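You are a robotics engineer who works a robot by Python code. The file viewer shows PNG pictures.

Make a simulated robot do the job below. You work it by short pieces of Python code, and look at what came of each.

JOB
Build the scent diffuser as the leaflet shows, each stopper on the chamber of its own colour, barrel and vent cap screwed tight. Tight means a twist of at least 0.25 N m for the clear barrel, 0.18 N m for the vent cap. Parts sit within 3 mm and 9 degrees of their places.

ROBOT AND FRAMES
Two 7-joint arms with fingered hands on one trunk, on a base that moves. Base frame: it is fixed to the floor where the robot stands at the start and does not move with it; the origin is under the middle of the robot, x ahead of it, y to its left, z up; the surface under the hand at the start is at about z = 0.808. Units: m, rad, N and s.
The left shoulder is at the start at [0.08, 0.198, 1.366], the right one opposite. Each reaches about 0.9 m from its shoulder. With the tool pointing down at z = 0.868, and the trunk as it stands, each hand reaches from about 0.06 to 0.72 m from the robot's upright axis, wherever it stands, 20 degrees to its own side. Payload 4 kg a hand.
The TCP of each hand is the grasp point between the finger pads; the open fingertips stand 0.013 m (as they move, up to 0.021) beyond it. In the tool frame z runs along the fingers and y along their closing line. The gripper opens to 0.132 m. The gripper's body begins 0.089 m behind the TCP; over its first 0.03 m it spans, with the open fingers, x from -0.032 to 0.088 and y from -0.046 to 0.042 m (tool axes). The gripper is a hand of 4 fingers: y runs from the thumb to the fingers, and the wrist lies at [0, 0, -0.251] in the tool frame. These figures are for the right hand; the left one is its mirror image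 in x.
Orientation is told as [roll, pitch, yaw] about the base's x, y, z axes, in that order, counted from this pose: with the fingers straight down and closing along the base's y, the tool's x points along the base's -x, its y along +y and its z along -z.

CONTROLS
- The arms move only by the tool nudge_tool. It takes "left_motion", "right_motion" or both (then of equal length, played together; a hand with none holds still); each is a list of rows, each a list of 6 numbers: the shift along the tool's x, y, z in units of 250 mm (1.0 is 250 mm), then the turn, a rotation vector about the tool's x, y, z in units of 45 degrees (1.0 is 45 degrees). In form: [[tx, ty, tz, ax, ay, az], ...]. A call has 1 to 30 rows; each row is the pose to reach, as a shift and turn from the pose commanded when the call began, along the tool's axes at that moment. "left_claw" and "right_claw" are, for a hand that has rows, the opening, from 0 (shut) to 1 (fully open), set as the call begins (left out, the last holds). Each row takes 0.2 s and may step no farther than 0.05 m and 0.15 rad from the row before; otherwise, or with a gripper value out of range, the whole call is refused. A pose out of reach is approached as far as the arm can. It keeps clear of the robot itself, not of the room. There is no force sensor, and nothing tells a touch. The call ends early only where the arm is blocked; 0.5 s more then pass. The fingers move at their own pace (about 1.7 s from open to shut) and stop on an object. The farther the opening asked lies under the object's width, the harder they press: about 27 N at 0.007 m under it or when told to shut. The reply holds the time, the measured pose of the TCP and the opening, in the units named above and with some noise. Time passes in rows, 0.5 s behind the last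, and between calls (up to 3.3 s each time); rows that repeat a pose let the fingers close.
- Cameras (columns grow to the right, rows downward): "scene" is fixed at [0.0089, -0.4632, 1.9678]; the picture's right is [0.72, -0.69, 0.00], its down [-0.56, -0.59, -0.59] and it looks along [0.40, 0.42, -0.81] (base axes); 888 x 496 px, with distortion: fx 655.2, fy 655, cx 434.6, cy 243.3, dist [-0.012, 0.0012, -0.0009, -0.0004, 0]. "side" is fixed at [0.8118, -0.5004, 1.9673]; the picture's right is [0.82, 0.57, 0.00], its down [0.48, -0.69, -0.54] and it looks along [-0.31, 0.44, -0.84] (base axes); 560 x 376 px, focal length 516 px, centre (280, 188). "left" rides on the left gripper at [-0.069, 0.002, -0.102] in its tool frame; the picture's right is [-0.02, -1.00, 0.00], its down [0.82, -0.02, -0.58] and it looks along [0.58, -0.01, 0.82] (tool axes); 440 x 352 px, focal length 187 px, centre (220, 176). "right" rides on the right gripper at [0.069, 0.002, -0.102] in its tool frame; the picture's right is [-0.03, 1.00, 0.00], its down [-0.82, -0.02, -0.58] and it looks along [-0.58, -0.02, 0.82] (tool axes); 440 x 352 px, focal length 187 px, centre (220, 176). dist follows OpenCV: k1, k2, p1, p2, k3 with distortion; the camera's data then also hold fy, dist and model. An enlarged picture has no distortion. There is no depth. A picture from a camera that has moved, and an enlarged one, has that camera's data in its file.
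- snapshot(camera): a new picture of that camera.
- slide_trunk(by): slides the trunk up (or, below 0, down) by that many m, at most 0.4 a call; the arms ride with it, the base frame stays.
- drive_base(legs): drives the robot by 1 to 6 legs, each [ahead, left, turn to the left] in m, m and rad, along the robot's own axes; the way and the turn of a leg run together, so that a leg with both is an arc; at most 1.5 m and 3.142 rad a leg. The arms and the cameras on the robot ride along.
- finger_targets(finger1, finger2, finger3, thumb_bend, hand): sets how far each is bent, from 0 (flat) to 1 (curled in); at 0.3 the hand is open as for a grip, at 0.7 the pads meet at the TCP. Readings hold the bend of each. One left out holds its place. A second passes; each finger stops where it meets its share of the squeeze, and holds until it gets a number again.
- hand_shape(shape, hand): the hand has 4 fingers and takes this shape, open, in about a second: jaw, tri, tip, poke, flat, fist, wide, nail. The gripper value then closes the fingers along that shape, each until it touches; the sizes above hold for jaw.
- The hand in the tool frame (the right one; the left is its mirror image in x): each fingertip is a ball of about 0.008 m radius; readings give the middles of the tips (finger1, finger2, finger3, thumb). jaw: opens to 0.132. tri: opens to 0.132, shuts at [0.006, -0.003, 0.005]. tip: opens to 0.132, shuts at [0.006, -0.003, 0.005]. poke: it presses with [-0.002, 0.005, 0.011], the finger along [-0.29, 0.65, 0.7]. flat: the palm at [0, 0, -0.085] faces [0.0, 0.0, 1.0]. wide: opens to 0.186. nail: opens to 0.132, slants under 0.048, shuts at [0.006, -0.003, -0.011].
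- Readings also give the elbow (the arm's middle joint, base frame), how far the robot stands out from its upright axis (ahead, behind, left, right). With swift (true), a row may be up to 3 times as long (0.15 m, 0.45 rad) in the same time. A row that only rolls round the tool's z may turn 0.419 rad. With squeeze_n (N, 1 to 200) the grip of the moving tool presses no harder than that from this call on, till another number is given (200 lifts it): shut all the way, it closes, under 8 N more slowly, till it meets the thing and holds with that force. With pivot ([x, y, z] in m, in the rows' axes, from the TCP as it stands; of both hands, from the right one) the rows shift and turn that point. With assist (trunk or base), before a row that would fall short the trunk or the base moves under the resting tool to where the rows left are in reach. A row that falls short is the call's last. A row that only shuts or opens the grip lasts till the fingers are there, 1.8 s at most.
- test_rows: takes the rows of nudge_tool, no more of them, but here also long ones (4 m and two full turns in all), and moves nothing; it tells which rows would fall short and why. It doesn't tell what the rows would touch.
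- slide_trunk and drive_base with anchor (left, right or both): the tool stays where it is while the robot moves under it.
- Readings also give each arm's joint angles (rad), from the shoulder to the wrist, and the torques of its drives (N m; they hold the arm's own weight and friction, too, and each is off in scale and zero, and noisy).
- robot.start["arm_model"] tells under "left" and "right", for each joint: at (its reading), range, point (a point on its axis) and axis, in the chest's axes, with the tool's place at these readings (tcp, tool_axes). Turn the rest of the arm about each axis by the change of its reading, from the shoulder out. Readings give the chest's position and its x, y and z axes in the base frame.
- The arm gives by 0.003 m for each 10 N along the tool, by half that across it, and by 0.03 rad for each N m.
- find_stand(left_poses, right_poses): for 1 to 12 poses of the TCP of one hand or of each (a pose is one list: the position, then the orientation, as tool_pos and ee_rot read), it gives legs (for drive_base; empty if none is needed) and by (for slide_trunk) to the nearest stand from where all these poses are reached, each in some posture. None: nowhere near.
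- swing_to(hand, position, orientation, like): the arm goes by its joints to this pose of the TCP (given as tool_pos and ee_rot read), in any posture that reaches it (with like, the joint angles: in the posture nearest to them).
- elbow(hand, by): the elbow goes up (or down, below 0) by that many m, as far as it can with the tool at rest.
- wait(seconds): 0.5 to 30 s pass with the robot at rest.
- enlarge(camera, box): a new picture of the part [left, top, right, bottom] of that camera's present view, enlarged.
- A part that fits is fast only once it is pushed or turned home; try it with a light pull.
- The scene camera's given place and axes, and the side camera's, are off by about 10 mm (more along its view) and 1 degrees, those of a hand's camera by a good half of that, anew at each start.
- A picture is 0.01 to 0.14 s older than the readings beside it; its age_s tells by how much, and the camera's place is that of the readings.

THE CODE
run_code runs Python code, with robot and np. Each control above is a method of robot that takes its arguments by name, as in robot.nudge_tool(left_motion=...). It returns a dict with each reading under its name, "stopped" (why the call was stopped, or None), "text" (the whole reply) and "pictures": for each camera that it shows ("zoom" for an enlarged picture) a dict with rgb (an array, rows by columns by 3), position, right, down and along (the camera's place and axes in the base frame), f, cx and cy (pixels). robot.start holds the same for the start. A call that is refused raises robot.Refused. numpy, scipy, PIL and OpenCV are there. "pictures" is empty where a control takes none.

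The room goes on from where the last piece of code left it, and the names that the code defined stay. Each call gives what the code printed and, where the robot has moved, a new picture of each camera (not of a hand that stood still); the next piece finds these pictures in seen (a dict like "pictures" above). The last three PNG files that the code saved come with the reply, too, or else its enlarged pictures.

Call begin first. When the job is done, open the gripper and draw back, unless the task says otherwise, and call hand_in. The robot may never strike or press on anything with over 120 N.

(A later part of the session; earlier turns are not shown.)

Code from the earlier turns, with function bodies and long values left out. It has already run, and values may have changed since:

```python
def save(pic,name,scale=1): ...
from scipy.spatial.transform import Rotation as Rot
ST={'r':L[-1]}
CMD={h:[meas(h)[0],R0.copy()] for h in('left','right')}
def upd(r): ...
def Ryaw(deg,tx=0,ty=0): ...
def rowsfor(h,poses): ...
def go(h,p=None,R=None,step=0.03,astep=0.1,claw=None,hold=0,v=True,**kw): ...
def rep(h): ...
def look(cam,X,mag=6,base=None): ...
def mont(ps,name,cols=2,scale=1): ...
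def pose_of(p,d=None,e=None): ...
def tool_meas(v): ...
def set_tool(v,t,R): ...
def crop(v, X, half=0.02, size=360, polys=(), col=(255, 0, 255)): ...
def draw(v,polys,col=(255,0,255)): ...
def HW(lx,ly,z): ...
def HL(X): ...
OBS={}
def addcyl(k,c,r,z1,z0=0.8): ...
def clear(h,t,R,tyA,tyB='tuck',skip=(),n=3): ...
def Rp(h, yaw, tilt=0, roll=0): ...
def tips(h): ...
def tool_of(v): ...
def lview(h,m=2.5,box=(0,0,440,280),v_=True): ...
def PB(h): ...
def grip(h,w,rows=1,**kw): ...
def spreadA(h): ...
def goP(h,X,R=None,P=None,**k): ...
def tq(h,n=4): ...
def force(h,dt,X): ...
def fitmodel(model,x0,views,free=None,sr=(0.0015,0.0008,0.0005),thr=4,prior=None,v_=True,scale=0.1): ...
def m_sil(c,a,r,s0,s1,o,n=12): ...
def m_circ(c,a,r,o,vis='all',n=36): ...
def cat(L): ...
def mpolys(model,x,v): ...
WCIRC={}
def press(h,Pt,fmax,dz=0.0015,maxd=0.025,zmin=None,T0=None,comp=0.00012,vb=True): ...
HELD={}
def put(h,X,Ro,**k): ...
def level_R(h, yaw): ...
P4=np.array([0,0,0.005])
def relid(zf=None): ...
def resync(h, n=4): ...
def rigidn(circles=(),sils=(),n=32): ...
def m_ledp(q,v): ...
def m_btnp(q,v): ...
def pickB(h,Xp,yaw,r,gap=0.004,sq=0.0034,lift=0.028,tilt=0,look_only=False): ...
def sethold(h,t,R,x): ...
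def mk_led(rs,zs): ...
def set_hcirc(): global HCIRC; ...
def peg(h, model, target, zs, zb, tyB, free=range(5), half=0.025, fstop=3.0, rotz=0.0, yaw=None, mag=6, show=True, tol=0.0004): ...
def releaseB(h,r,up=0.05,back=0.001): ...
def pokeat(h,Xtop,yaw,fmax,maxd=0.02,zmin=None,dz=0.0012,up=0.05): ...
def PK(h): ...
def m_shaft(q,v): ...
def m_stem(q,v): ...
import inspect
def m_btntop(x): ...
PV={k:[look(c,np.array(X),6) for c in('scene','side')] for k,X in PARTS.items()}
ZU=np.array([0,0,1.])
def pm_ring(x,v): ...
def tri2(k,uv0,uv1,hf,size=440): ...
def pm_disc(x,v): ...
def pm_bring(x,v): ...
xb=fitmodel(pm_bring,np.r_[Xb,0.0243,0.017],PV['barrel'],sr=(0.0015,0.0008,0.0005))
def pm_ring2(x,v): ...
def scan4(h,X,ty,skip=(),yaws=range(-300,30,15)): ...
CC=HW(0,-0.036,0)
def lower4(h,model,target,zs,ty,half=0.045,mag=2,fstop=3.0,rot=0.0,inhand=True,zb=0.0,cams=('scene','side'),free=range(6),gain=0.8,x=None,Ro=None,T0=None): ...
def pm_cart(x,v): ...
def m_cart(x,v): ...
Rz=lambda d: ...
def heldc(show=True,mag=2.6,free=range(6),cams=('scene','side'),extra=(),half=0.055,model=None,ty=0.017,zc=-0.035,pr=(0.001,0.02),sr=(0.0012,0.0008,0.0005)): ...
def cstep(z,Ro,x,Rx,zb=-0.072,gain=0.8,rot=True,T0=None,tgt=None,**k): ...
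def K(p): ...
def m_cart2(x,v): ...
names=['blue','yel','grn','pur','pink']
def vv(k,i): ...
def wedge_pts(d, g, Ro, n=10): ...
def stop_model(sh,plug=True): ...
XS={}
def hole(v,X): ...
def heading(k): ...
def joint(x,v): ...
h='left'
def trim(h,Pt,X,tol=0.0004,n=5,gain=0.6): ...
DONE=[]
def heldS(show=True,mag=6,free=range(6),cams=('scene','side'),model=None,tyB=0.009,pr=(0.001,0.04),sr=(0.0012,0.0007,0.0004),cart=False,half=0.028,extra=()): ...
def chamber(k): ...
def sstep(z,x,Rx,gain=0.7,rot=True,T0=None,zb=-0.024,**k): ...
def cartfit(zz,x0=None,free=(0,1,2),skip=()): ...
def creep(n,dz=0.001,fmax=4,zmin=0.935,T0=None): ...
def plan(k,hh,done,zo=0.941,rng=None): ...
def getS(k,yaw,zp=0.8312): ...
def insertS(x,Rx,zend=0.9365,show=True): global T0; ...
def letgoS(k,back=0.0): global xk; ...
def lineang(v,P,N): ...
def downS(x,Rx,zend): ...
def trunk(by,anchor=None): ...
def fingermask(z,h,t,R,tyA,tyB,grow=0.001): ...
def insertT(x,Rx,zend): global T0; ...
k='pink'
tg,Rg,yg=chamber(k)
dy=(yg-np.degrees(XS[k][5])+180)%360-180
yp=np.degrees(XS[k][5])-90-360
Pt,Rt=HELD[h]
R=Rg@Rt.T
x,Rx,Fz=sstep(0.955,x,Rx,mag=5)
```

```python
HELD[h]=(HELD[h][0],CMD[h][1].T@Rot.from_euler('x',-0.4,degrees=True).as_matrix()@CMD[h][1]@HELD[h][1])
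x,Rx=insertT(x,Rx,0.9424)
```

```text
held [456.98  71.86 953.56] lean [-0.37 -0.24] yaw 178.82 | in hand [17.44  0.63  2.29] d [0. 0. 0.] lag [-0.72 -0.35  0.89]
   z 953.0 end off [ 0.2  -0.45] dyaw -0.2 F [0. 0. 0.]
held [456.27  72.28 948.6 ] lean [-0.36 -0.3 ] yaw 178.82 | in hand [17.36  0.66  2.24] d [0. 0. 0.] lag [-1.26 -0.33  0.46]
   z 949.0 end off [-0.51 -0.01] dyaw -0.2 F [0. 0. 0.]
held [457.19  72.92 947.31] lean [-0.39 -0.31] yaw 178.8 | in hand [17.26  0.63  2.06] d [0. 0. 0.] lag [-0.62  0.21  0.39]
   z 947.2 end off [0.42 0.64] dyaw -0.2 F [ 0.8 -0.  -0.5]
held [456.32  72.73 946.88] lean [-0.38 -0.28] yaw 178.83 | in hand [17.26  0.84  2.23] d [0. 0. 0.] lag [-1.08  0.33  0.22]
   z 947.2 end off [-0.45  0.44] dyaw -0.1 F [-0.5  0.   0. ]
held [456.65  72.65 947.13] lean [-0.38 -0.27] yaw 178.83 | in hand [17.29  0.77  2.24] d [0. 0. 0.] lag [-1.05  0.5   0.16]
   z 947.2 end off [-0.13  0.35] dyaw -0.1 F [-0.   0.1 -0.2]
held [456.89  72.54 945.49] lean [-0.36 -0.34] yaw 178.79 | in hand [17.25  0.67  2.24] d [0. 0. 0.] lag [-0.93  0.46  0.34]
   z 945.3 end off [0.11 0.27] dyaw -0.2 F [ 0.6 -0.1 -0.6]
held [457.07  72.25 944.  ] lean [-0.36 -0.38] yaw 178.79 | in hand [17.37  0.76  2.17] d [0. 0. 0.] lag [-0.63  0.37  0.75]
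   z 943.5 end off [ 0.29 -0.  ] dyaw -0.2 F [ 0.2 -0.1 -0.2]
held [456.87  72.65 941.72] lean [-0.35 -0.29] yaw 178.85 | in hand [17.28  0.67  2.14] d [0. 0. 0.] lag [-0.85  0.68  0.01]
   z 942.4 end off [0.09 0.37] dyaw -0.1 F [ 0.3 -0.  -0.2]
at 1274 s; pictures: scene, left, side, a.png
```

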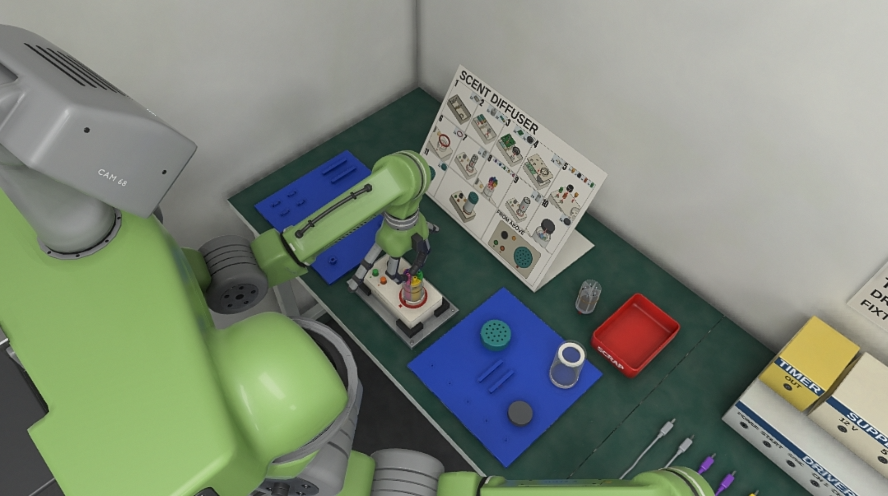

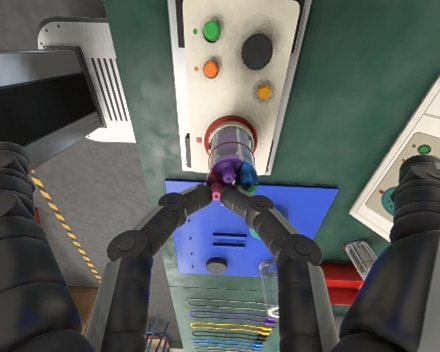

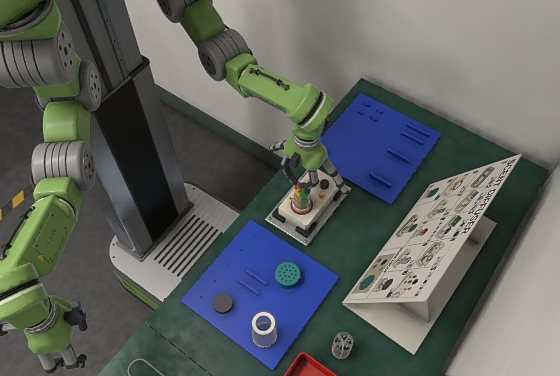

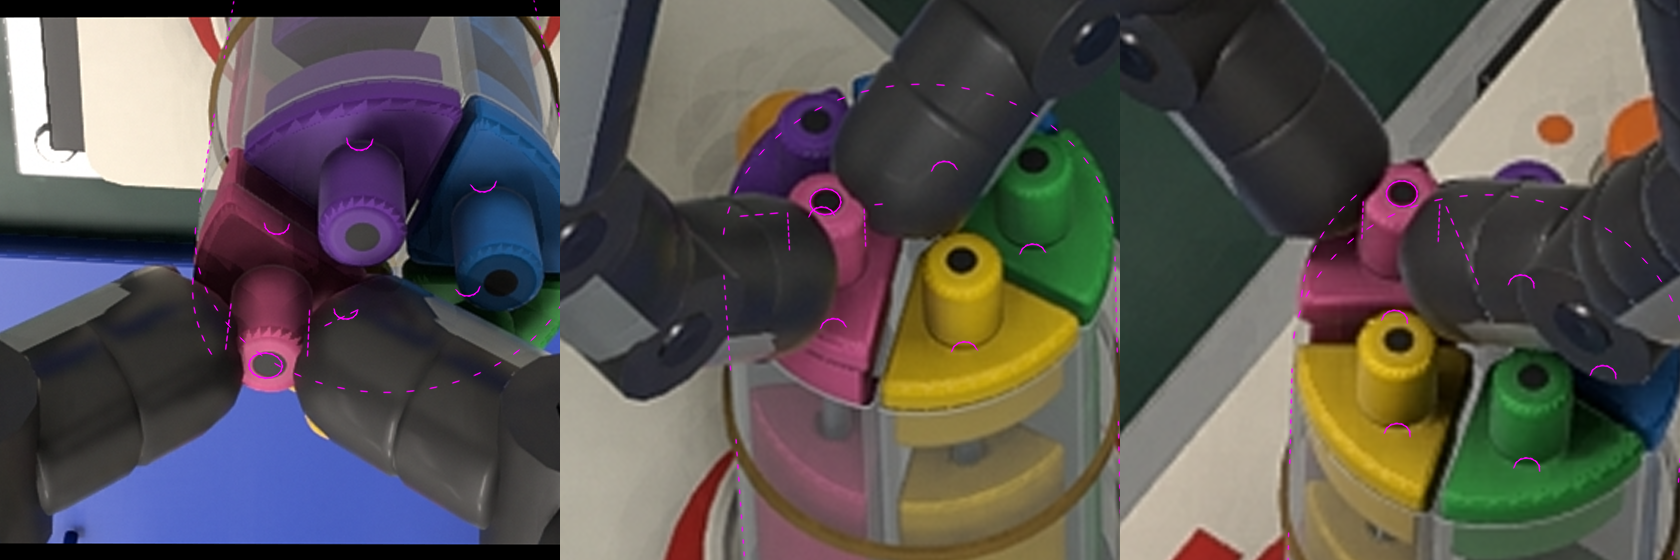

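```python
letgoS(k)
```

```text
fit [ 468.77   72.3   922.74  -15.5    -1.51 3122.87] n [53, 60, 58] inl 0.47
cartridge moved [ 0.34  0.09  0.51  0.    0.   -0.88]
pur [-0.13  0.02 -0.11]
blue [ 0.15  0.27 -0.21]
grn [ 0.38 -0.34 -0.23]
yel [-0.31 -0.42 -0.2 ]
pink [-0.46 -0.02 -0.19]
at 1279 s; pictures: scene, left, side, b.png
```

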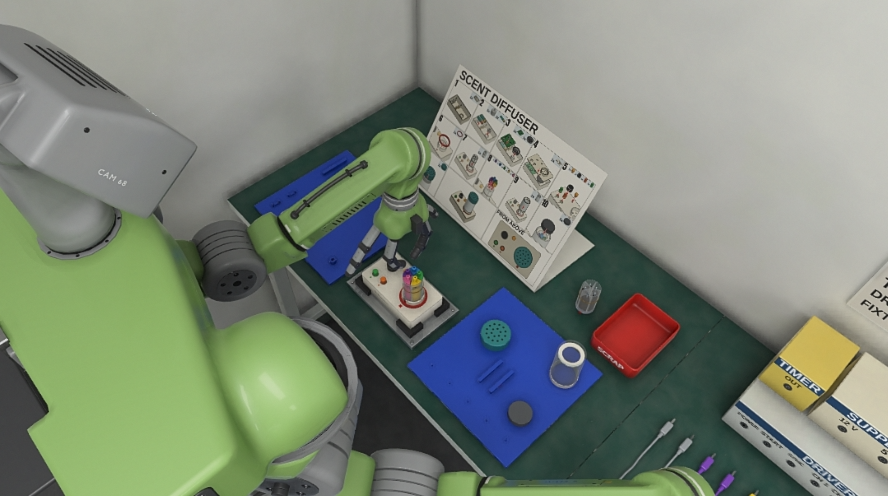

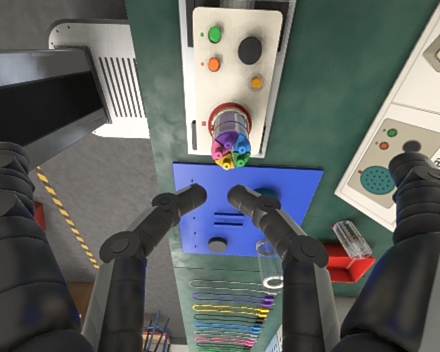

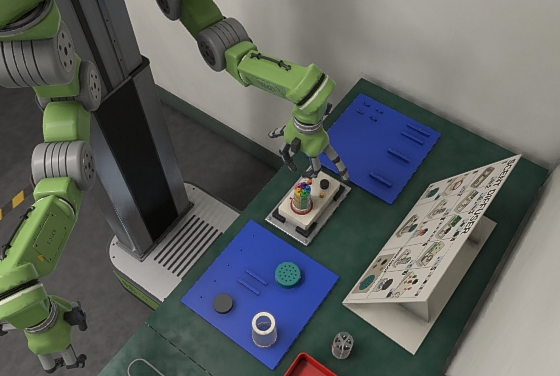

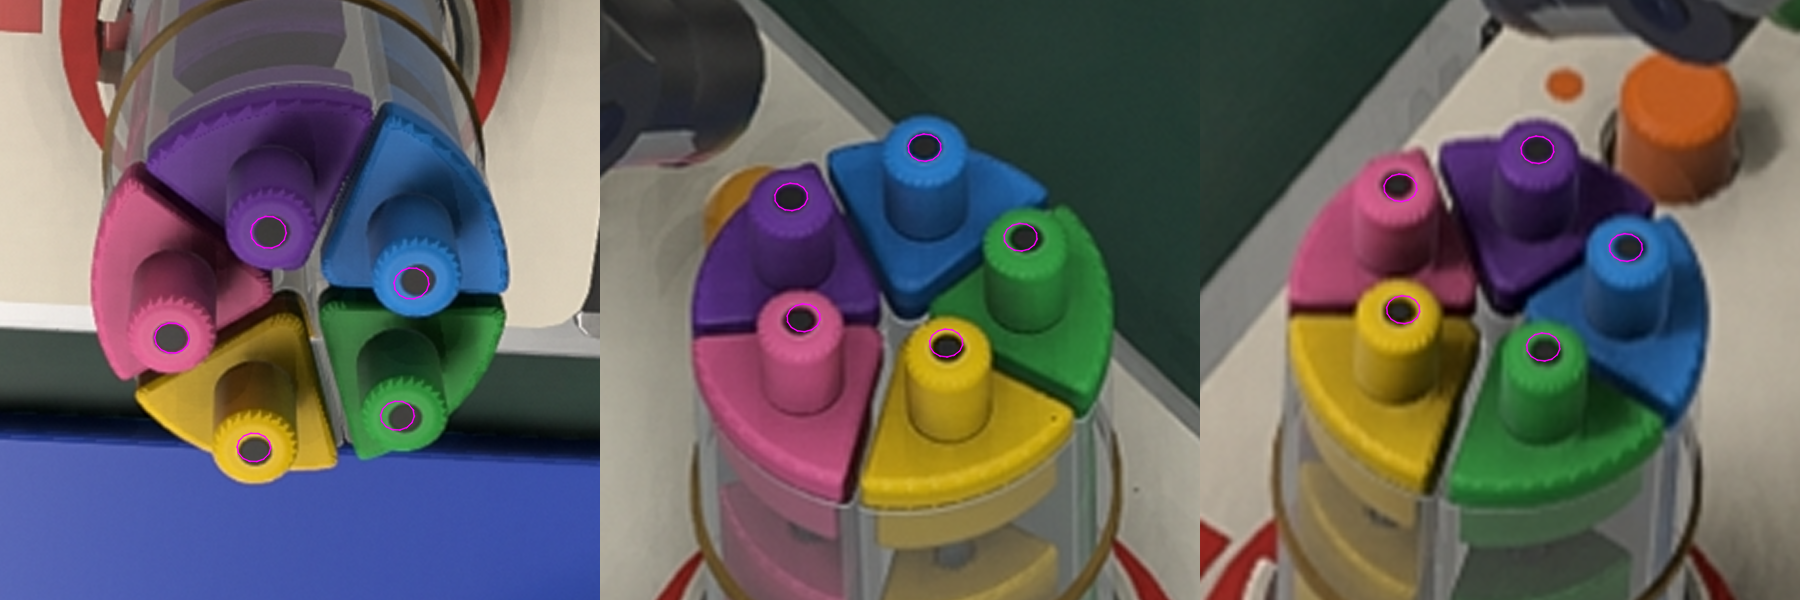

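```python
go(h,CMD[h][0]+[0,0,0.0],Ryaw(-200),v=False)
upd(robot.hand_shape(shape='poke',hand=h));upd(robot.wait(seconds=0.8))
R=Ryaw(-200);Pk=PK(h);print(Pk)
for q in ['pur','blue','grn','yel','pink']:
    Xt=np.r_[chamber(q)[0][:2],0.9362]
    goP(h,Xt+[0,0,0.010],R,Pk,step=0.01,v=False);goP(h,Xt+[0,0,0.003],R,Pk,step=0.004,hold=1,v=False)
    trim(h,Pk,Xt+[0,0,0.003],tol=0.0007,n=3,gain=0.8)
    c0=press(h,Pk,6,dz=0.0012,maxd=0.009,zmin=0.931)
    go(h,np.r_[CMD[h][0][:2],c0[2]+0.007],step=0.003,v=False)
go(h,CMD[h][0]+[0,0,0.04],step=0.01,v=False)
go(h,[0.45,0.27,0.99],Ryaw(-130),v=False);upd(robot.hand_shape(shape='jaw',hand=h))
relid()
zf=[look(c,np.r_[CC[:2],0.90],6) for c in('scene','side')]
mh=rigidn([((0,0,0),0.0015,'all')],[],16);SS={}
for q in DONE:
    c=chamber(q)[0]+[0,0,0.0135];SS[q]=fitmodel(mh,np.r_[c,0,0,0],zf,free=range(3),sr=(0.001,0.0005),thr=2,v_=False)[:3];print(q,np.round(HL(SS[q])*1e3,2))
print(np.round(HL(np.mean(list(SS.values()),0))*1e3,2))
mont([crop(z,np.r_[CC[:2],0.895],0.05,700) for z in zf],'a.png',2)
```

```text
[0.     0.0005 0.0138]
 trim [ 0.98 -0.19  0.18]
 trim [ 0.6   0.04 -0.38]
cmd/meas/fk z:F  938.1/937.7/939.7:(1,-0,-0.7) 936.9/937.2/939.1:(0,0,-0.4) 935.7/936.7/937.8:(0,-1,-2.8) 934.5/936.8/938.2:(2,-1,-5.5) 933.3/936.2/937.0:(0,-1,-6.2)
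 trim [ 0.75 -0.04 -0.22]
 trim [0.64 0.06 0.21]
cmd/meas/fk z:F  937.8/938.1/939.5:(1,-0,-0.4) 936.6/937.1/937.5:(0,0,-1.0) 935.4/936.8/937.3:(0,-0,-3.4) 934.2/936.5/936.7:(1,-0,-5.1) 933.0/936.7/936.7:(1,-0,-6.9)
 trim [ 0.84  0.56 -0.09]
 trim [ 0.17 -0.63  0.11]
cmd/meas/fk z:F  937.9/937.9/939.1:(1,-0,-0.7) 936.7/937.6/937.3:(1,-0,-1.1) 935.5/937.3/936.8:(0,-1,-3.2) 934.3/937.1/937.3:(0,-1,-5.3) 933.1/936.9/936.8:(2,-1,-7.8)
 trim [0.79 0.35 0.33]
 trim [ 0.47 -0.64 -0.46]
cmd/meas/fk z:F  938.3/938.2/939.8:(0,-0,0.1) 937.1/937.8/938.2:(1,-0,-0.5) 935.9/937.8/937.6:(-0,-0,-2.1) 934.7/936.5/938.5:(0,-1,-4.0) 933.5/936.0/937.2:(2,-1,-8.3)
 trim [ 0.86  0.03 -0.91]
 trim [0.55 0.36 0.31]
cmd/meas/fk z:F  937.3/938.1/938.9:(-0,-0,-0.0) 936.1/937.6/938.5:(-0,0,-0.4) 934.9/936.6/937.6:(-0,-0,-2.6) 933.7/936.6/937.1:(0,-0,-5.0) 932.5/936.8/936.9:(1,-0,-8.9)
lid [469.32 108.53 850.78] [ 0.03  0.05 -0.96]
pur [ -3.47 -24.79 936.25]
blue [  9.75 -29.05 936.24]
grn [  9.72 -43.16 936.22]
yel [ -3.36 -47.22 936.18]
pink [-11.34 -35.66 936.11]
[  0.26 -35.97 936.2 ]
at 1346 s; pictures: scene, left, side, a.png
```

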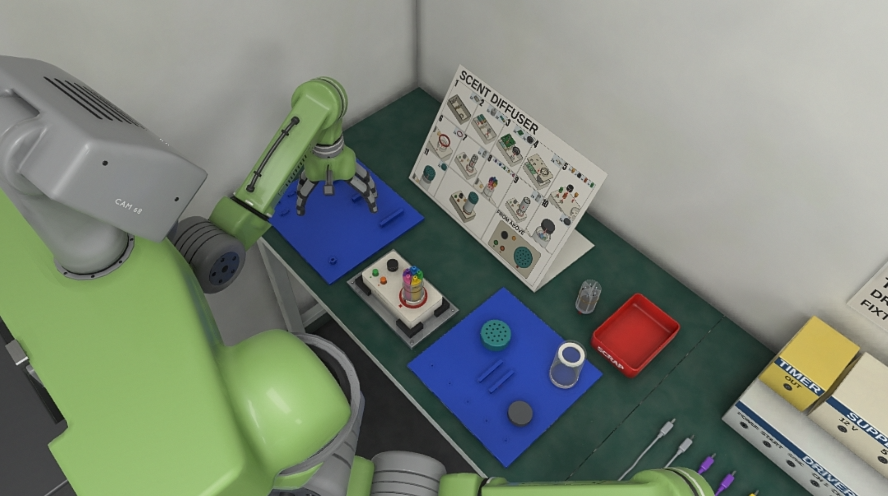

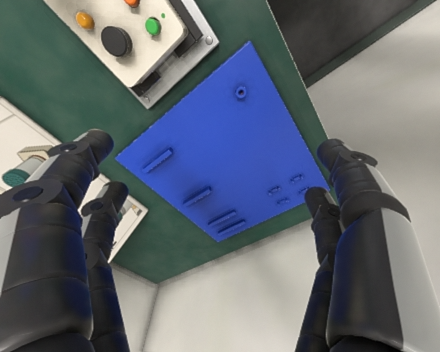

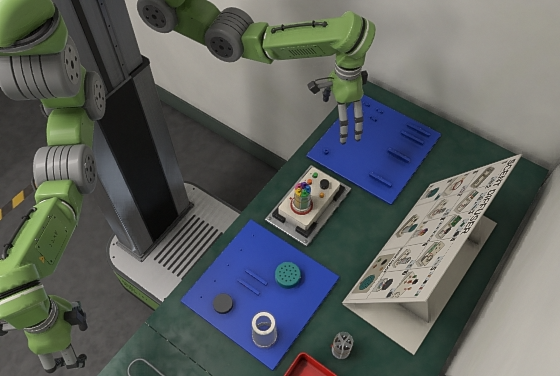

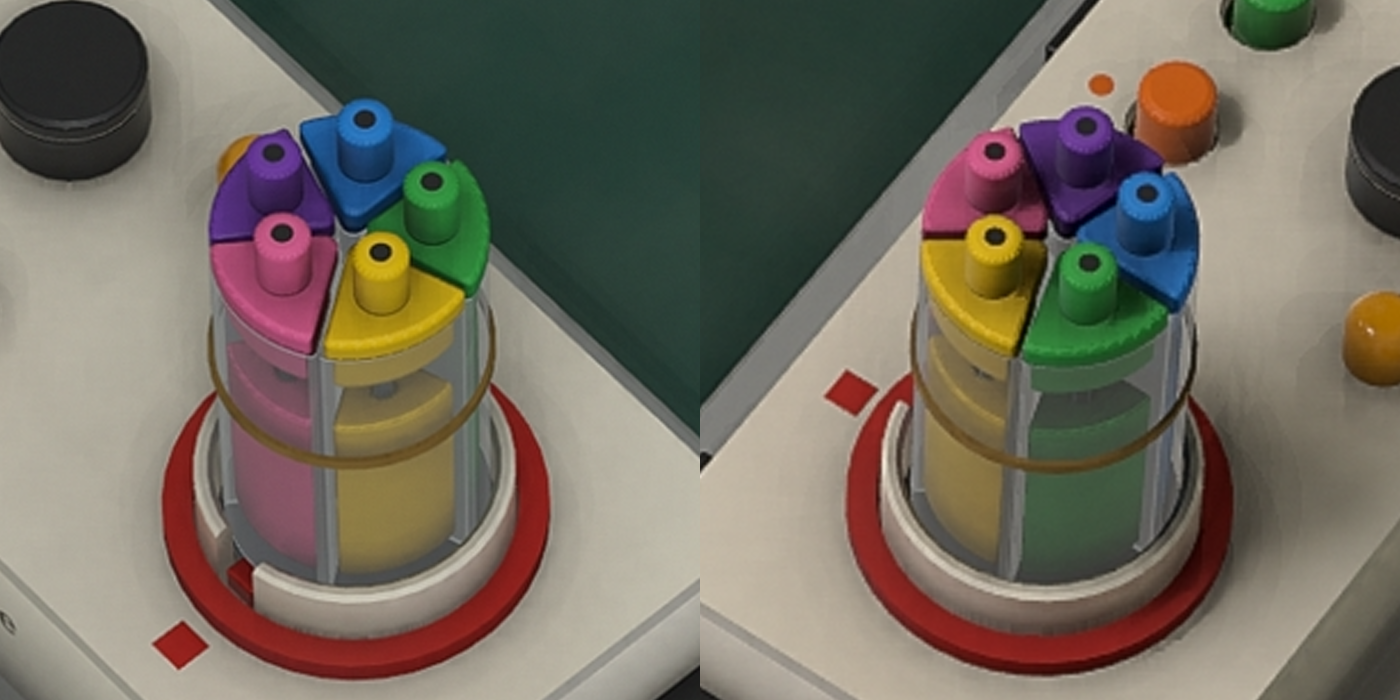

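```python
CC=HW(0,-0.036,0)
for q in names: OBS.pop('kn'+q,None)
addcyl('cartin',CC[:2],0.021,0.9365)
h='right';resync(h)
go(h,[0.42,-0.30,0.98],Ryaw(10),claw=1.0,v=False)
go(h,[0.47,-0.24,0.88],Ryaw(0),step=0.015,hold=2)
v=lview(h,2,box=(0,0,440,352))
z=look(h,np.r_[xb[:2],0.86],2.5);tool_meas(z);set_tool(z,*tool_of(v));BV=[z]
z2=look(h,np.array([0.5383,-0.0934,0.82]),4);tool_meas(z2);set_tool(z2,*tool_of(v))
save(z['rgb'],'a.png',2.5)
```

```text
resync [ 0.34 -0.09 -0.59] [0.44 0.27 0.5 ] [ 0.1 -0.6  0.2]
right p [ 0.4706 -0.2407  0.88  ] err mm [ 0.6 -0.7  0. ] rot err mrad [ 2. -6. -5.] w 0.132 q [ 0.11 -0.3   1.04  1.17  2.2   2.45  0.52]
loc [ 0.05  1.2   0.14  0.67 -0.01 -0.05] n 55 0 med 0.145
tool by vision - cmd [ 0.81 -0.8   0.28] [ 3.3 -5.3 -4.7]
at 1353 s; pictures: scene, right, side, a.png
```

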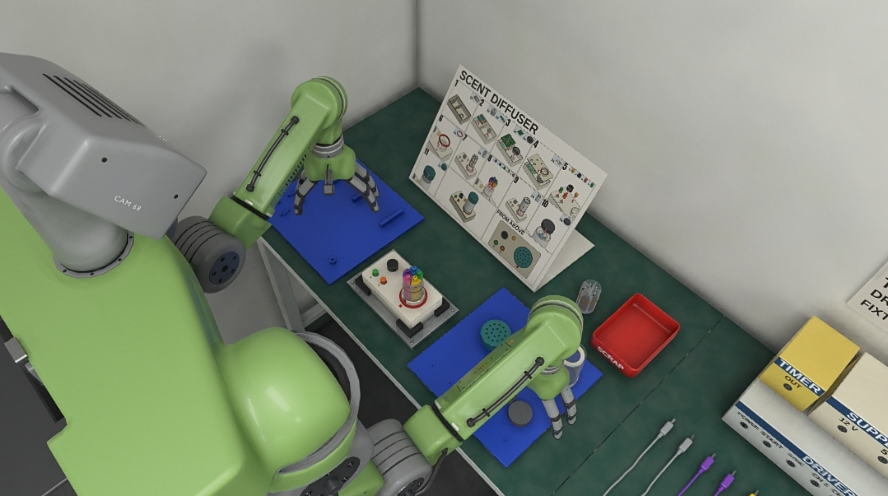

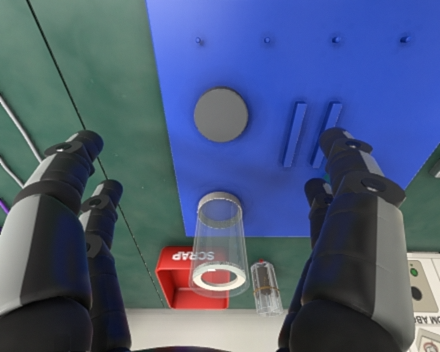

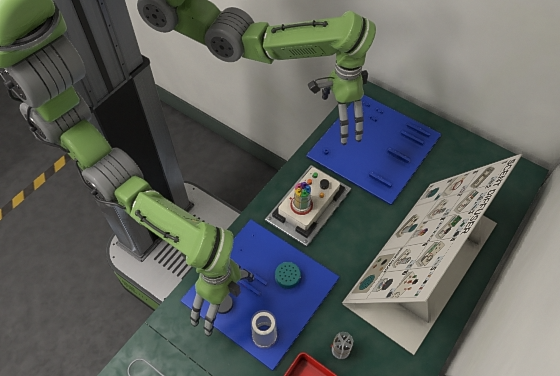

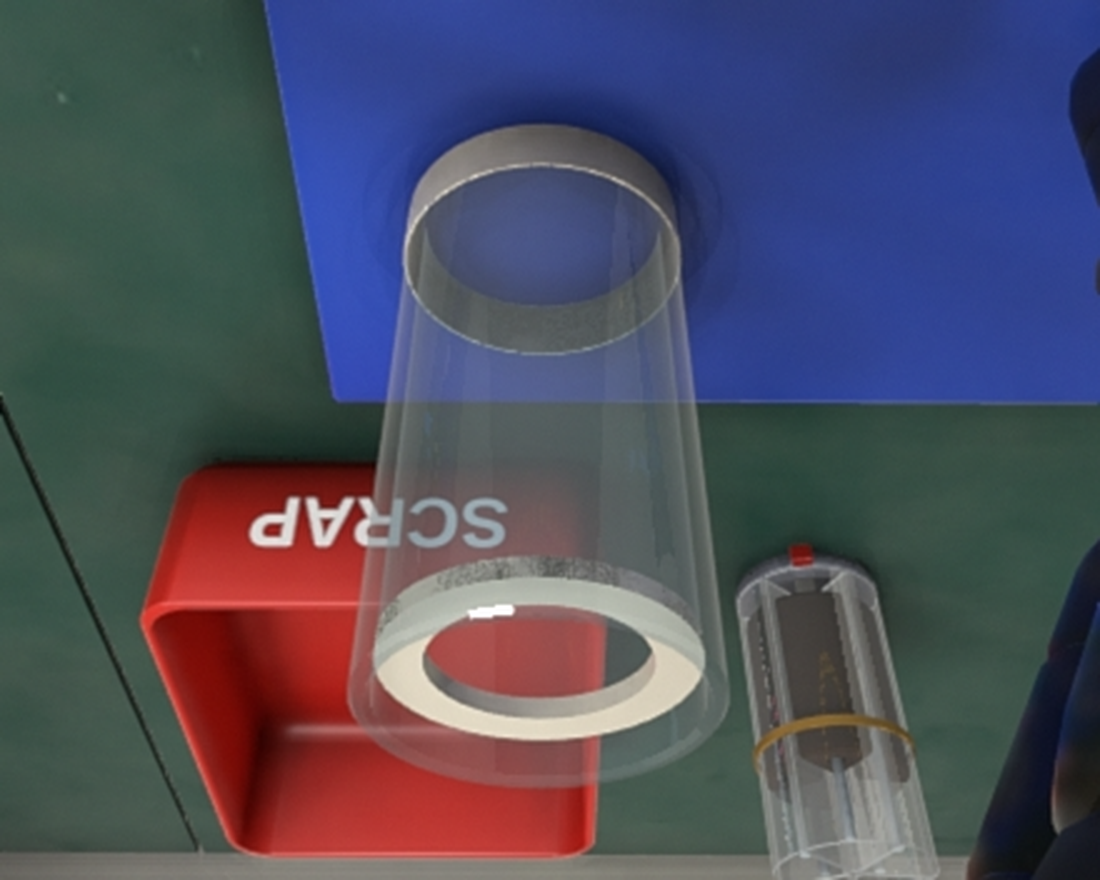

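```python
def pm_bar(x,v):
    o,_=pose_of(v);c=x[:2]
    return cat(m_circ(np.r_[c,x[2]],ZU,x[3],o,'far',60)+m_circ(np.r_[c,x[2]],ZU,x[4],o,'near',60)+m_circ(np.r_[c,x[5]],ZU,x[6],o,'far',60)+m_circ(np.r_[c,0.808],ZU,x[7],o,'near',60)+m_circ(np.r_[c,x[8]],ZU,x[9],o,'all',60)+m_sil(np.r_[c,0],ZU,x[6],0.83,0.895,o,16))
xbb=fitmodel(pm_bar,np.r_[xb[:5],0.9025,0.0268,0.0273,0.820,0.027],PV['barrel']+BV,sr=(0.0015,0.0008,0.0005),thr=1.5)
mont([draw(crop(z,np.r_[xb[:2],0.856],0.062,620),mpolys(pm_bar,xbb,z)) for z in PV['barrel']+BV],'a.png',3)
xcap=fitmodel(pm_disc,np.r_[0.5383,-0.0934,0.830,0.03,0.808],PV['cap'],free=range(4),sr=(0.0015,0.0008,0.0005),thr=2)
mont([draw(crop(z,xcap[:3],0.045,620),mpolys(pm_disc,xcap,z)) for z in PV['cap']],'b.png',2)
```

```text
fit [ 577.3  -238.02  896.96   23.99   16.89  902.5    26.86   27.12  820.05   26.81] n [194, 177, 196] inl 0.74
fit [538.5  -93.29 830.46  30.52 808.  ] n [52, 36] inl 0.4
at 1353 s; pictures: a.png, b.png
```

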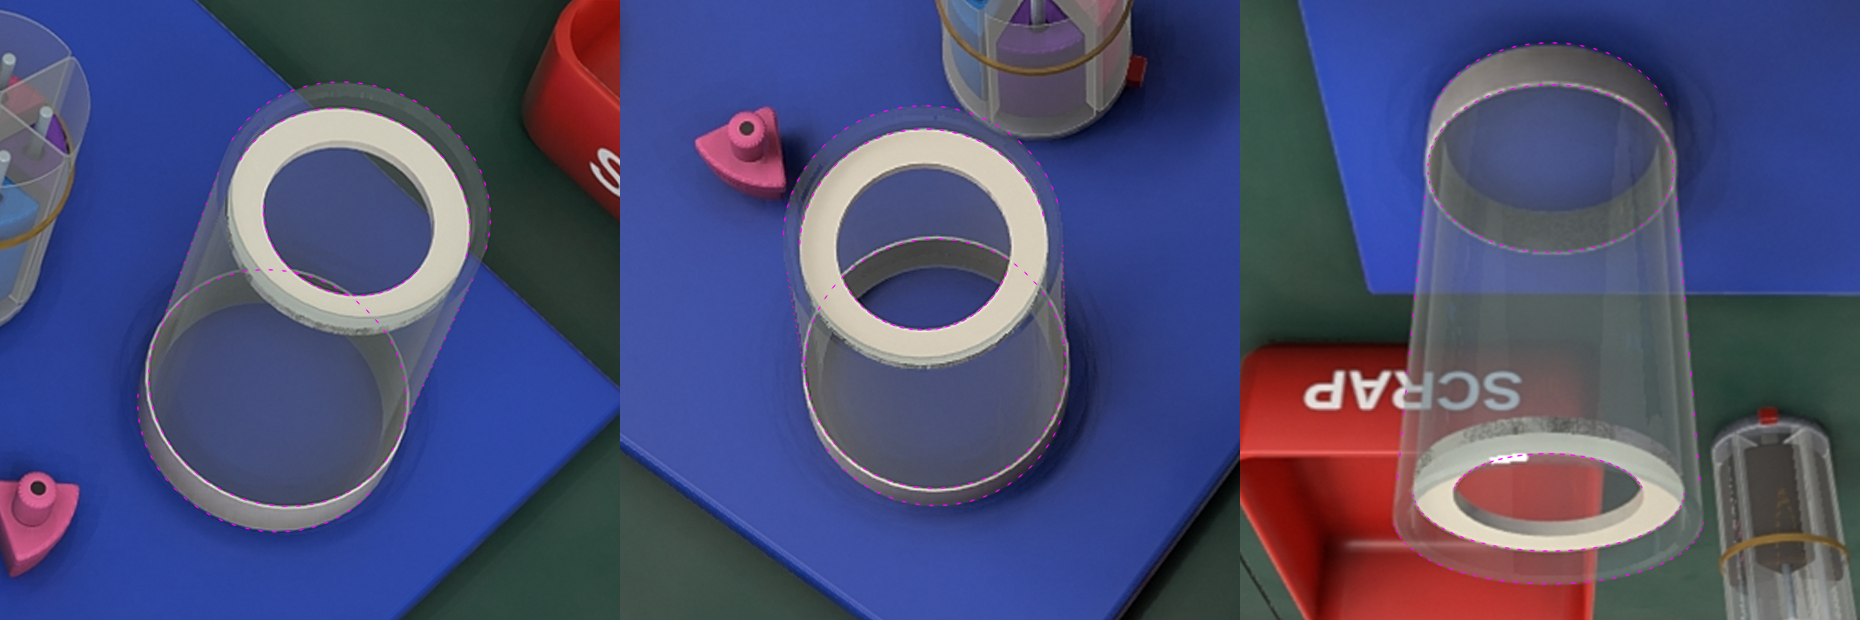

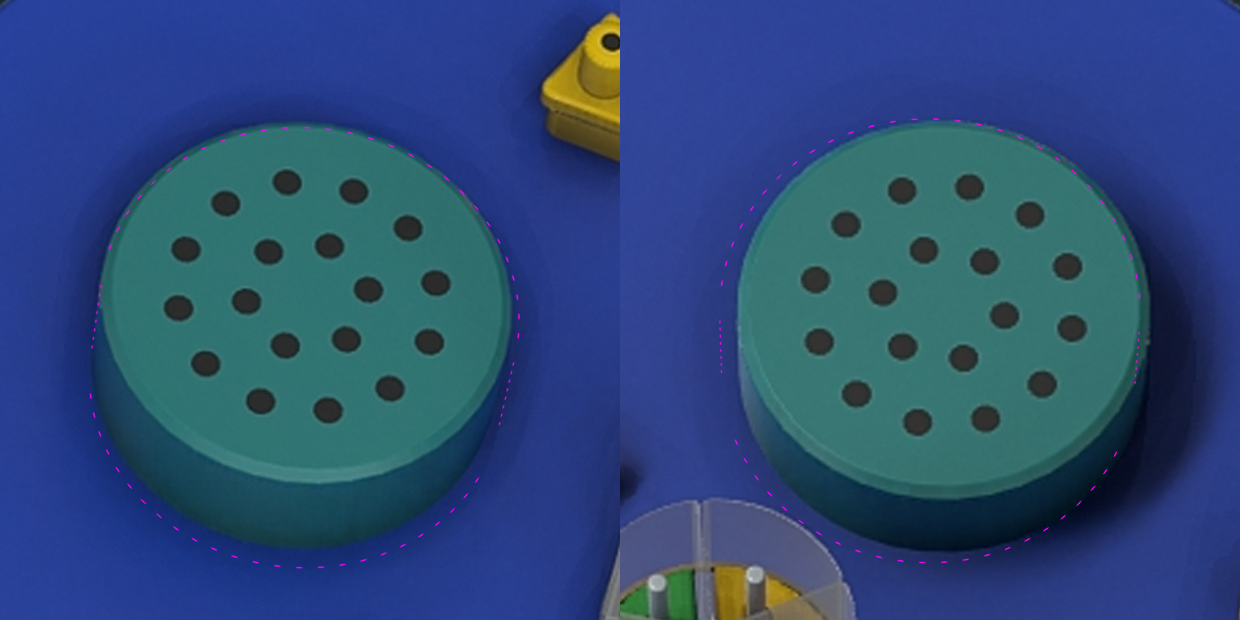

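```python
m_bar=rigidn([((0,0,-0.00554),0.02399,'far'),((0,0,-0.00554),0.01689,'near'),((0,0,0),0.02686,'far'),((0,0,-0.0945),0.02712,'near'),((0,0,-0.08245),0.0268,'near')],[((0,0),0.02686,-0.075,-0.025)],48)
xB=np.r_[xbb[:2],0.9025,0,0,0]
go('left',[0.42,0.34,0.99],v=False)
go(h,[0.49,-0.24,0.96],Ryaw(0),claw=0.07/0.132,v=False)
go(h,np.r_[xB[:2],0.95],Ryaw(60),hold=1)
def testpath(h,poses):
    r=robot.test_rows(**{h+'_motion':rowsfor(h,poses)});return r['text'][:420]
ps=[(np.r_[xB[:2],1.04],Ryaw(60)),(np.r_[CC[:2],1.04],Ryaw(150)),(np.r_[CC[:2],0.95],Ryaw(150))]
print(testpath(h,ps))
print(ST['r']["right joints allow a turn about the tool's z of"] if "right joints allow a turn about the tool's z of" in ST['r'] else '', robot.start['arm_model']['right']['range'],ST['r']['chest position'])
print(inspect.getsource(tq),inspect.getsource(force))
```

```text
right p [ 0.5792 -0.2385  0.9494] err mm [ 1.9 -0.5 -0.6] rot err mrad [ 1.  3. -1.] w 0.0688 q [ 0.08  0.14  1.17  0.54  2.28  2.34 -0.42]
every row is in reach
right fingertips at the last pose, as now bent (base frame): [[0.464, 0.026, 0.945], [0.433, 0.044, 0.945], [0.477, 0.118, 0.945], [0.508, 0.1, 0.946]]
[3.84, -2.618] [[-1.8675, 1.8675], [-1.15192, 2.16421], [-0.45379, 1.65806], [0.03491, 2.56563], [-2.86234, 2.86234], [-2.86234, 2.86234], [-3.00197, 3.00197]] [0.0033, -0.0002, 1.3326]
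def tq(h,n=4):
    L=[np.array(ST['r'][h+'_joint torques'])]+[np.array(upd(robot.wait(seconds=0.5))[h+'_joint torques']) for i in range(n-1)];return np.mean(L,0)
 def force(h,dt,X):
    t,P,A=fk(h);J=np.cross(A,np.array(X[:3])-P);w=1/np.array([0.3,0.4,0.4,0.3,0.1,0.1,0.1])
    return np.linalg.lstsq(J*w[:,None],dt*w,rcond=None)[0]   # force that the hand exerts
at 1358 s; pictures: scene, right, left, side
```

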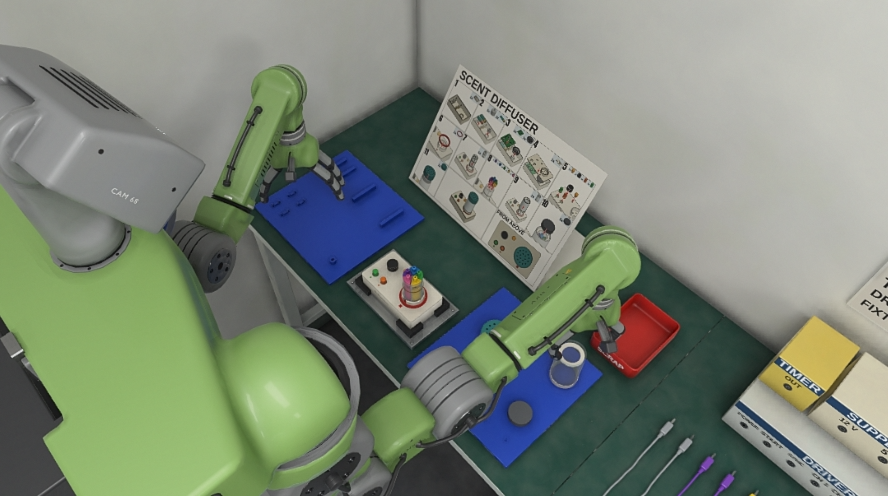

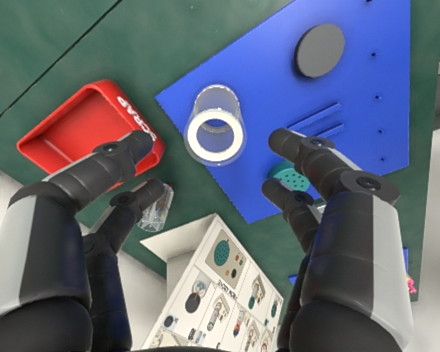

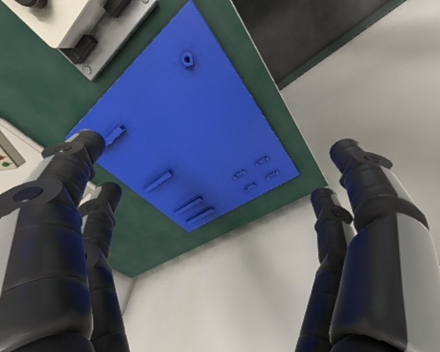

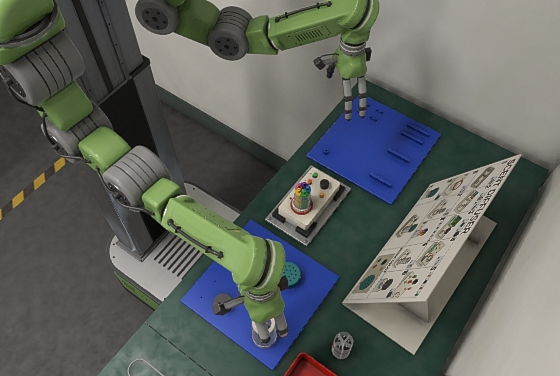

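```python
OBS.pop('barrel')
WCIRC['bar']=(np.r_[xbb[:2],0.89696],0.0169)
Xp=np.r_[xB[:2],0.8895]
goP(h,Xp+[0,0,0.03],Ryaw(60),P4,step=0.01,hold=1,v=False)
WCIRC.pop('bar')
trim(h,P4,Xp+[0,0,0.03],tol=0.0007,n=3,gain=0.8)
go(h,CMD[h][0]+[0,0,-0.03],step=0.005,hold=1,v=False)
v,t,R=trim(h,P4,Xp,tol=0.0004)
grip(h,0.030,rows=6,squeeze_n=20)
v=lview(h,2,v_=False);t,R=tool_of(v);sethold(h,t,R,xB)
go(h,CMD[h][0]+[0,0,0.015],step=0.003,hold=2,v=False)
print(np.round(tips(h)*1e3,1))
x,Rx,zz=heldc(model=m_bar,ty=0.027,mag=2.0,zc=-0.045,half=0.07,free=range(5),sr=(0.002,0.001,0.0005),pr=(0.002,0.03))
```

```text
trim [-0.67  1.73 -1.19]
 trim [-0.86  0.43  0.56]
 trim [-0.1   0.09 -0.16]
 trim [ 0.02 -0.17  0.5 ]
 trim [-0.2  -0.17  0.16]
tips [[18.1, 26.5, 5.2], [-17.9, 26.4, 3.9], [-18.8, -24.8, 4.9], [19.4, -24.8, 4.1]] w 0.0387
[[ 18.1  26.5   5.2]
 [-17.9  26.4   3.9]
 [-18.8 -24.8   4.9]
 [ 19.4 -24.8   4.1]]
held [ 113.1  -343.92  919.02] lean [-0.14 -0.37] yaw -0.02 | in hand [ 0.31  0.31 -9.25] d [ 0.4  -0.13  0.  ] lag [ 0.99 -0.74  0.46]
at 1366 s; pictures: scene, right, side, a.png
```

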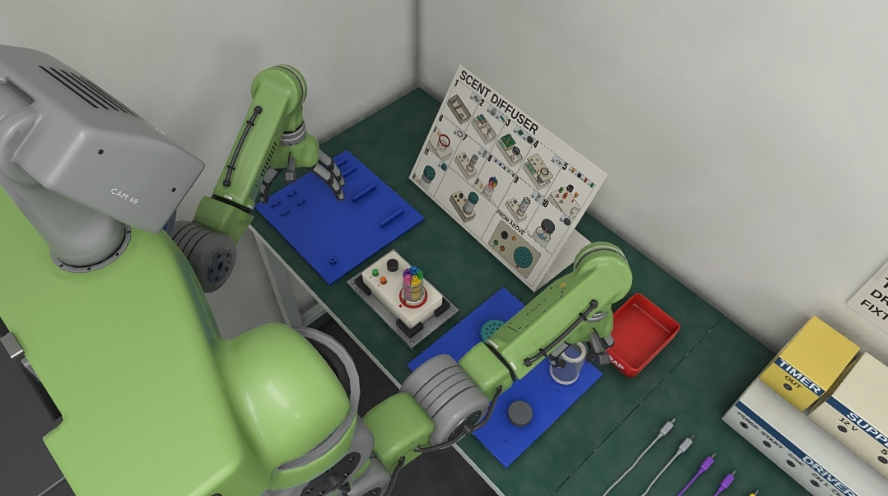

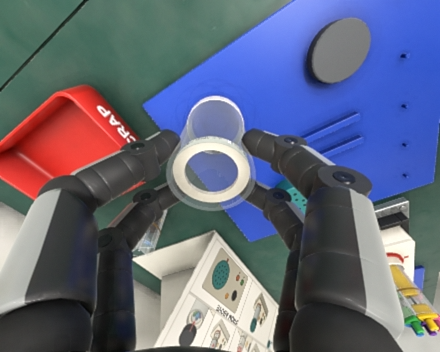

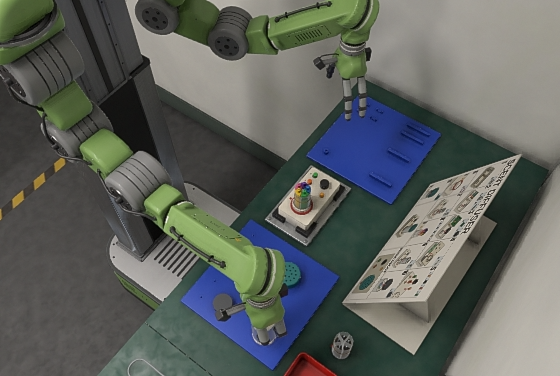

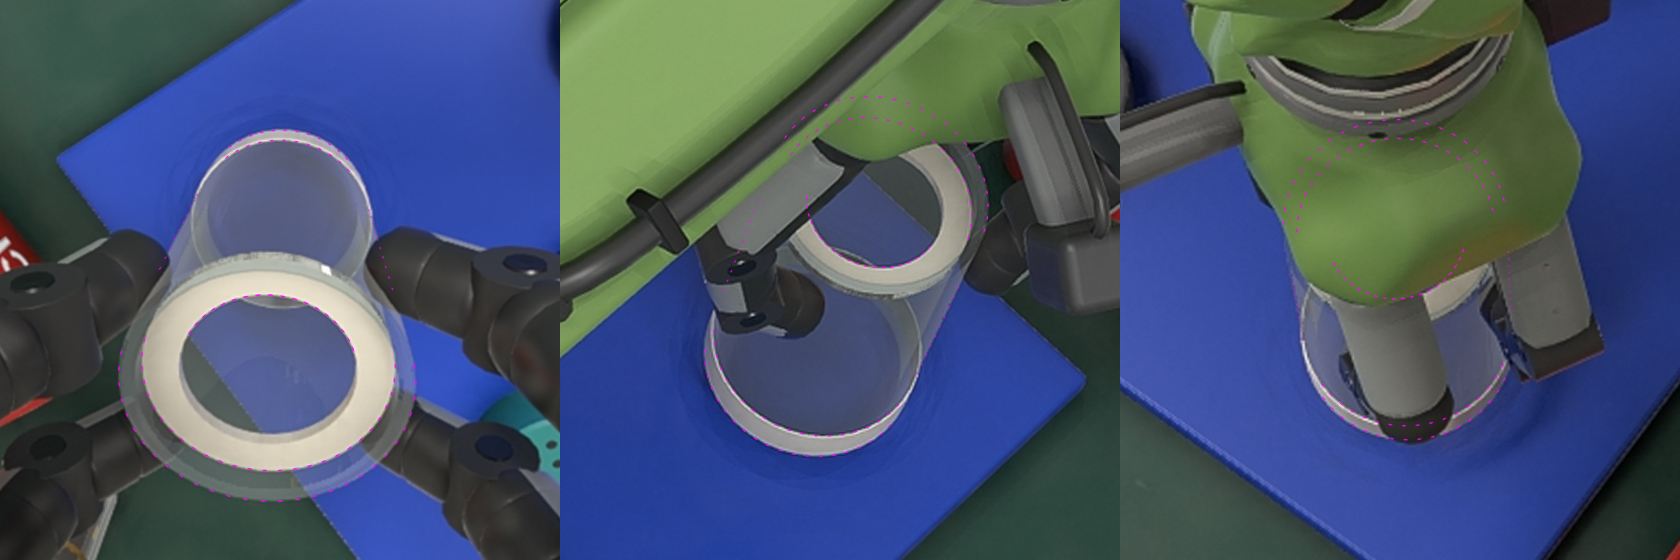

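```python
go(h,CMD[h][0]+[-0.03,0.03,0.132],step=0.015,v=False)
put(h,[0.51,-0.08,1.052],level_R(h,140),step=0.02,astep=0.09)
put(h,np.r_[CC[:2],1.052],level_R(h,215),step=0.02,astep=0.09)
put(h,np.r_[CC[:2],1.040],level_R(h,215),step=0.004,hold=2,v=False)
x,Rx,zz=heldc(model=m_bar,ty=0.027,mag=2.0,zc=-0.07,half=0.08,free=range(5),sr=(0.002,0.001,0.0005),pr=(0.002,0.02))
```

```text
right p [ 0.5105 -0.08    1.0436] err mm [ 0.5 -0.4  0.9] rot err mrad [-2. -4. -2.] w 0.0382 q [-0.27 -0.09  1.68  0.43  1.99  2.69 -1.74]
right p [0.4698 0.0728 1.0432] err mm [1.5 0.1 0.5] rot err mrad [-1. -2. -0.] w 0.038 q [-0.61  0.08  1.63  0.27  2.08  2.6  -2.64]
held [   0.6   -35.96 1039.74] lean [-0.71 -0.42] yaw 155.21 | in hand [ 0.03  0.15 -8.84] d [ 0.44 -0.53  0.  ] lag [0.95 0.05 0.16]
at 1378 s; pictures: scene, right, side, a.png
```

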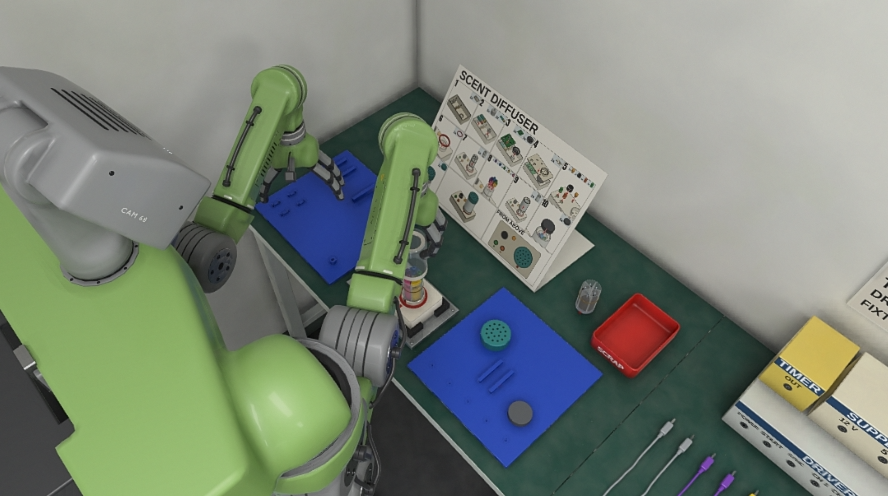

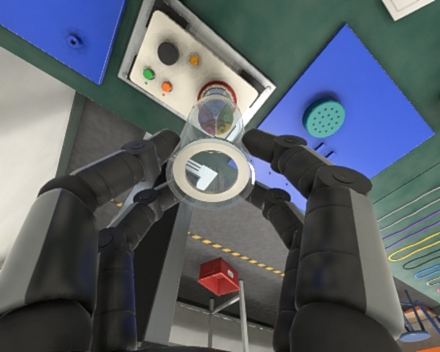

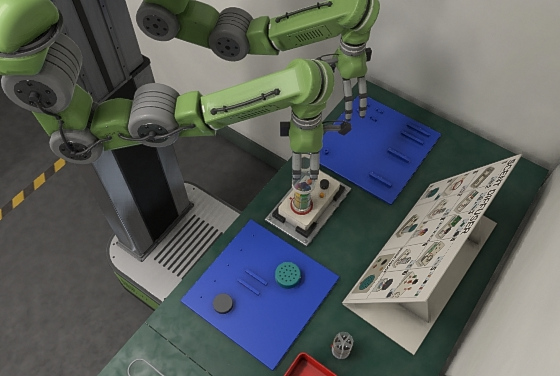

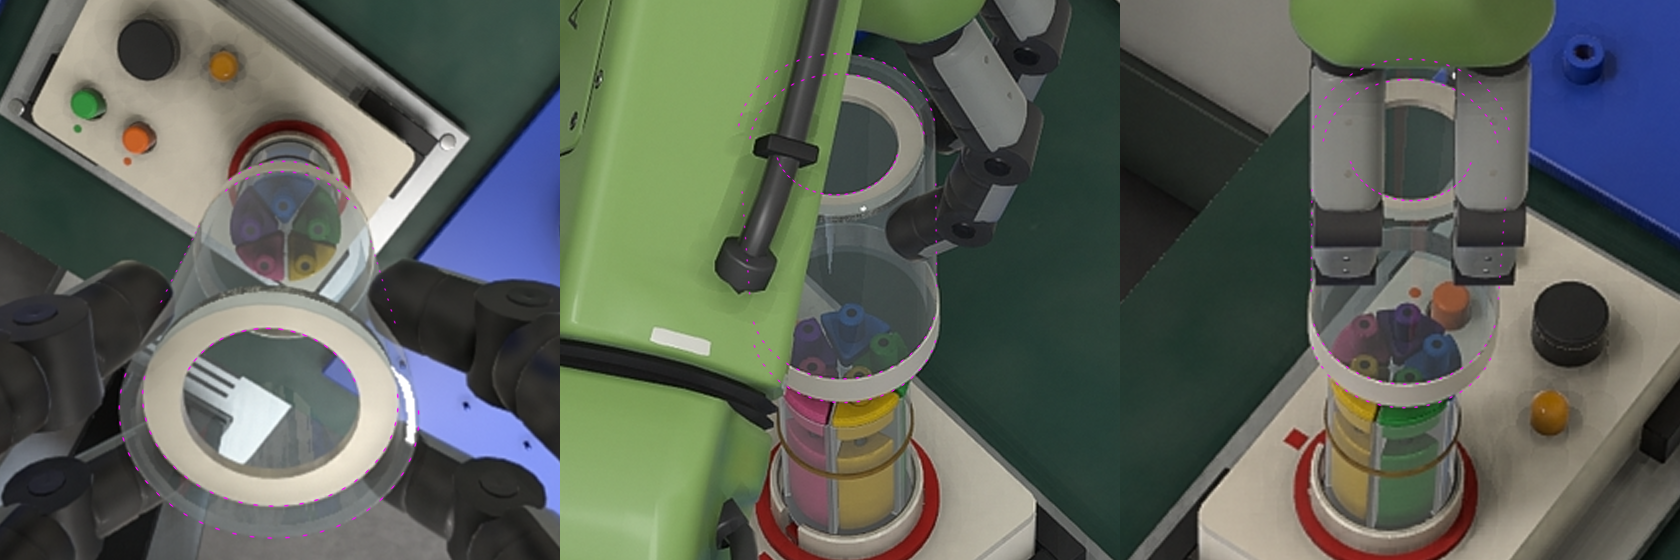

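```python
BK=dict(model=m_bar,ty=0.027,mag=2.0,zc=-0.07,half=0.07,free=range(5),sr=(0.0012,0.0008,0.0005),pr=(0.001,0.01))
def upr(Rx): return Rot.from_euler('z',np.arctan2(Rx[1,0],Rx[0,0])).as_matrix()
for z_ in (1.033,1.015,0.995,0.975,0.964,0.961):
    x,Rx,Fz=cstep(z_,upr(Rx),x,Rx,zb=-0.0945,**BK)
    if np.linalg.norm((x[:3]-0.0945*Rx[:,2]-CC)[:2])>0.0022: print('off');break
T0=tq(h,3)
```

```text
held [   0.48  -36.76 1032.95] lean [-0.35  0.05] yaw 155.14 | in hand [ 0.13  0.16 -9.01] d [-0.03 -0.09  0.  ] lag [ 1.25 -0.78 -0.06]
   z 1033.0 end off [ 1.05 -0.85] F [0. 0. 0.]
held [  -0.69  -36.11 1014.82] lean [0.39 0.18] yaw 155.17 | in hand [-0.09  0.2  -8.77] d [-0.02  0.01  0.  ] lag [ 0.56 -0.59 -0.  ]
   z 1015.0 end off [-1.34 -0.4 ] F [0. 0. 0.]
held [  1.12 -36.38 995.04] lean [ 0.26 -0.12] yaw 155.17 | in hand [ 0.08  0.18 -8.95] d [-0.05  0.13  0.  ] lag [ 1.66 -1.06 -0.14]
   z 995.0 end off [ 0.69 -0.19] F [0. 0. 0.]
held [  0.01 -36.24 975.03] lean [-0.41 -0.01] yaw 155.17 | in hand [ 0.09  0.22 -9.  ] d [-0.   -0.07  0.  ] lag [ 1.47 -1.19 -0.16]
   z 975.0 end off [ 0.69 -0.23] F [0. 0. 0.]
held [ -0.01 -35.46 963.91] lean [ 0.32 -0.19] yaw 155.12 | in hand [-0.    0.23 -8.77] d [0.18 0.02 0.  ] lag [ 1.49 -0.53 -0.02]
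   z 964.0 end off [-0.52  0.86] F [0. 0. 0.]
held [ -0.06 -35.67 961.35] lean [-0.38  0.07] yaw 155.16 | in hand [ 0.07  0.19 -8.86] d [-0.17 -0.06  0.  ] lag [ 1.46 -0.37  0.23]
   z 961.0 end off [0.57 0.21] F [0. 0. 0.]
at 1392 s; pictures: scene, right, side, a.png
```

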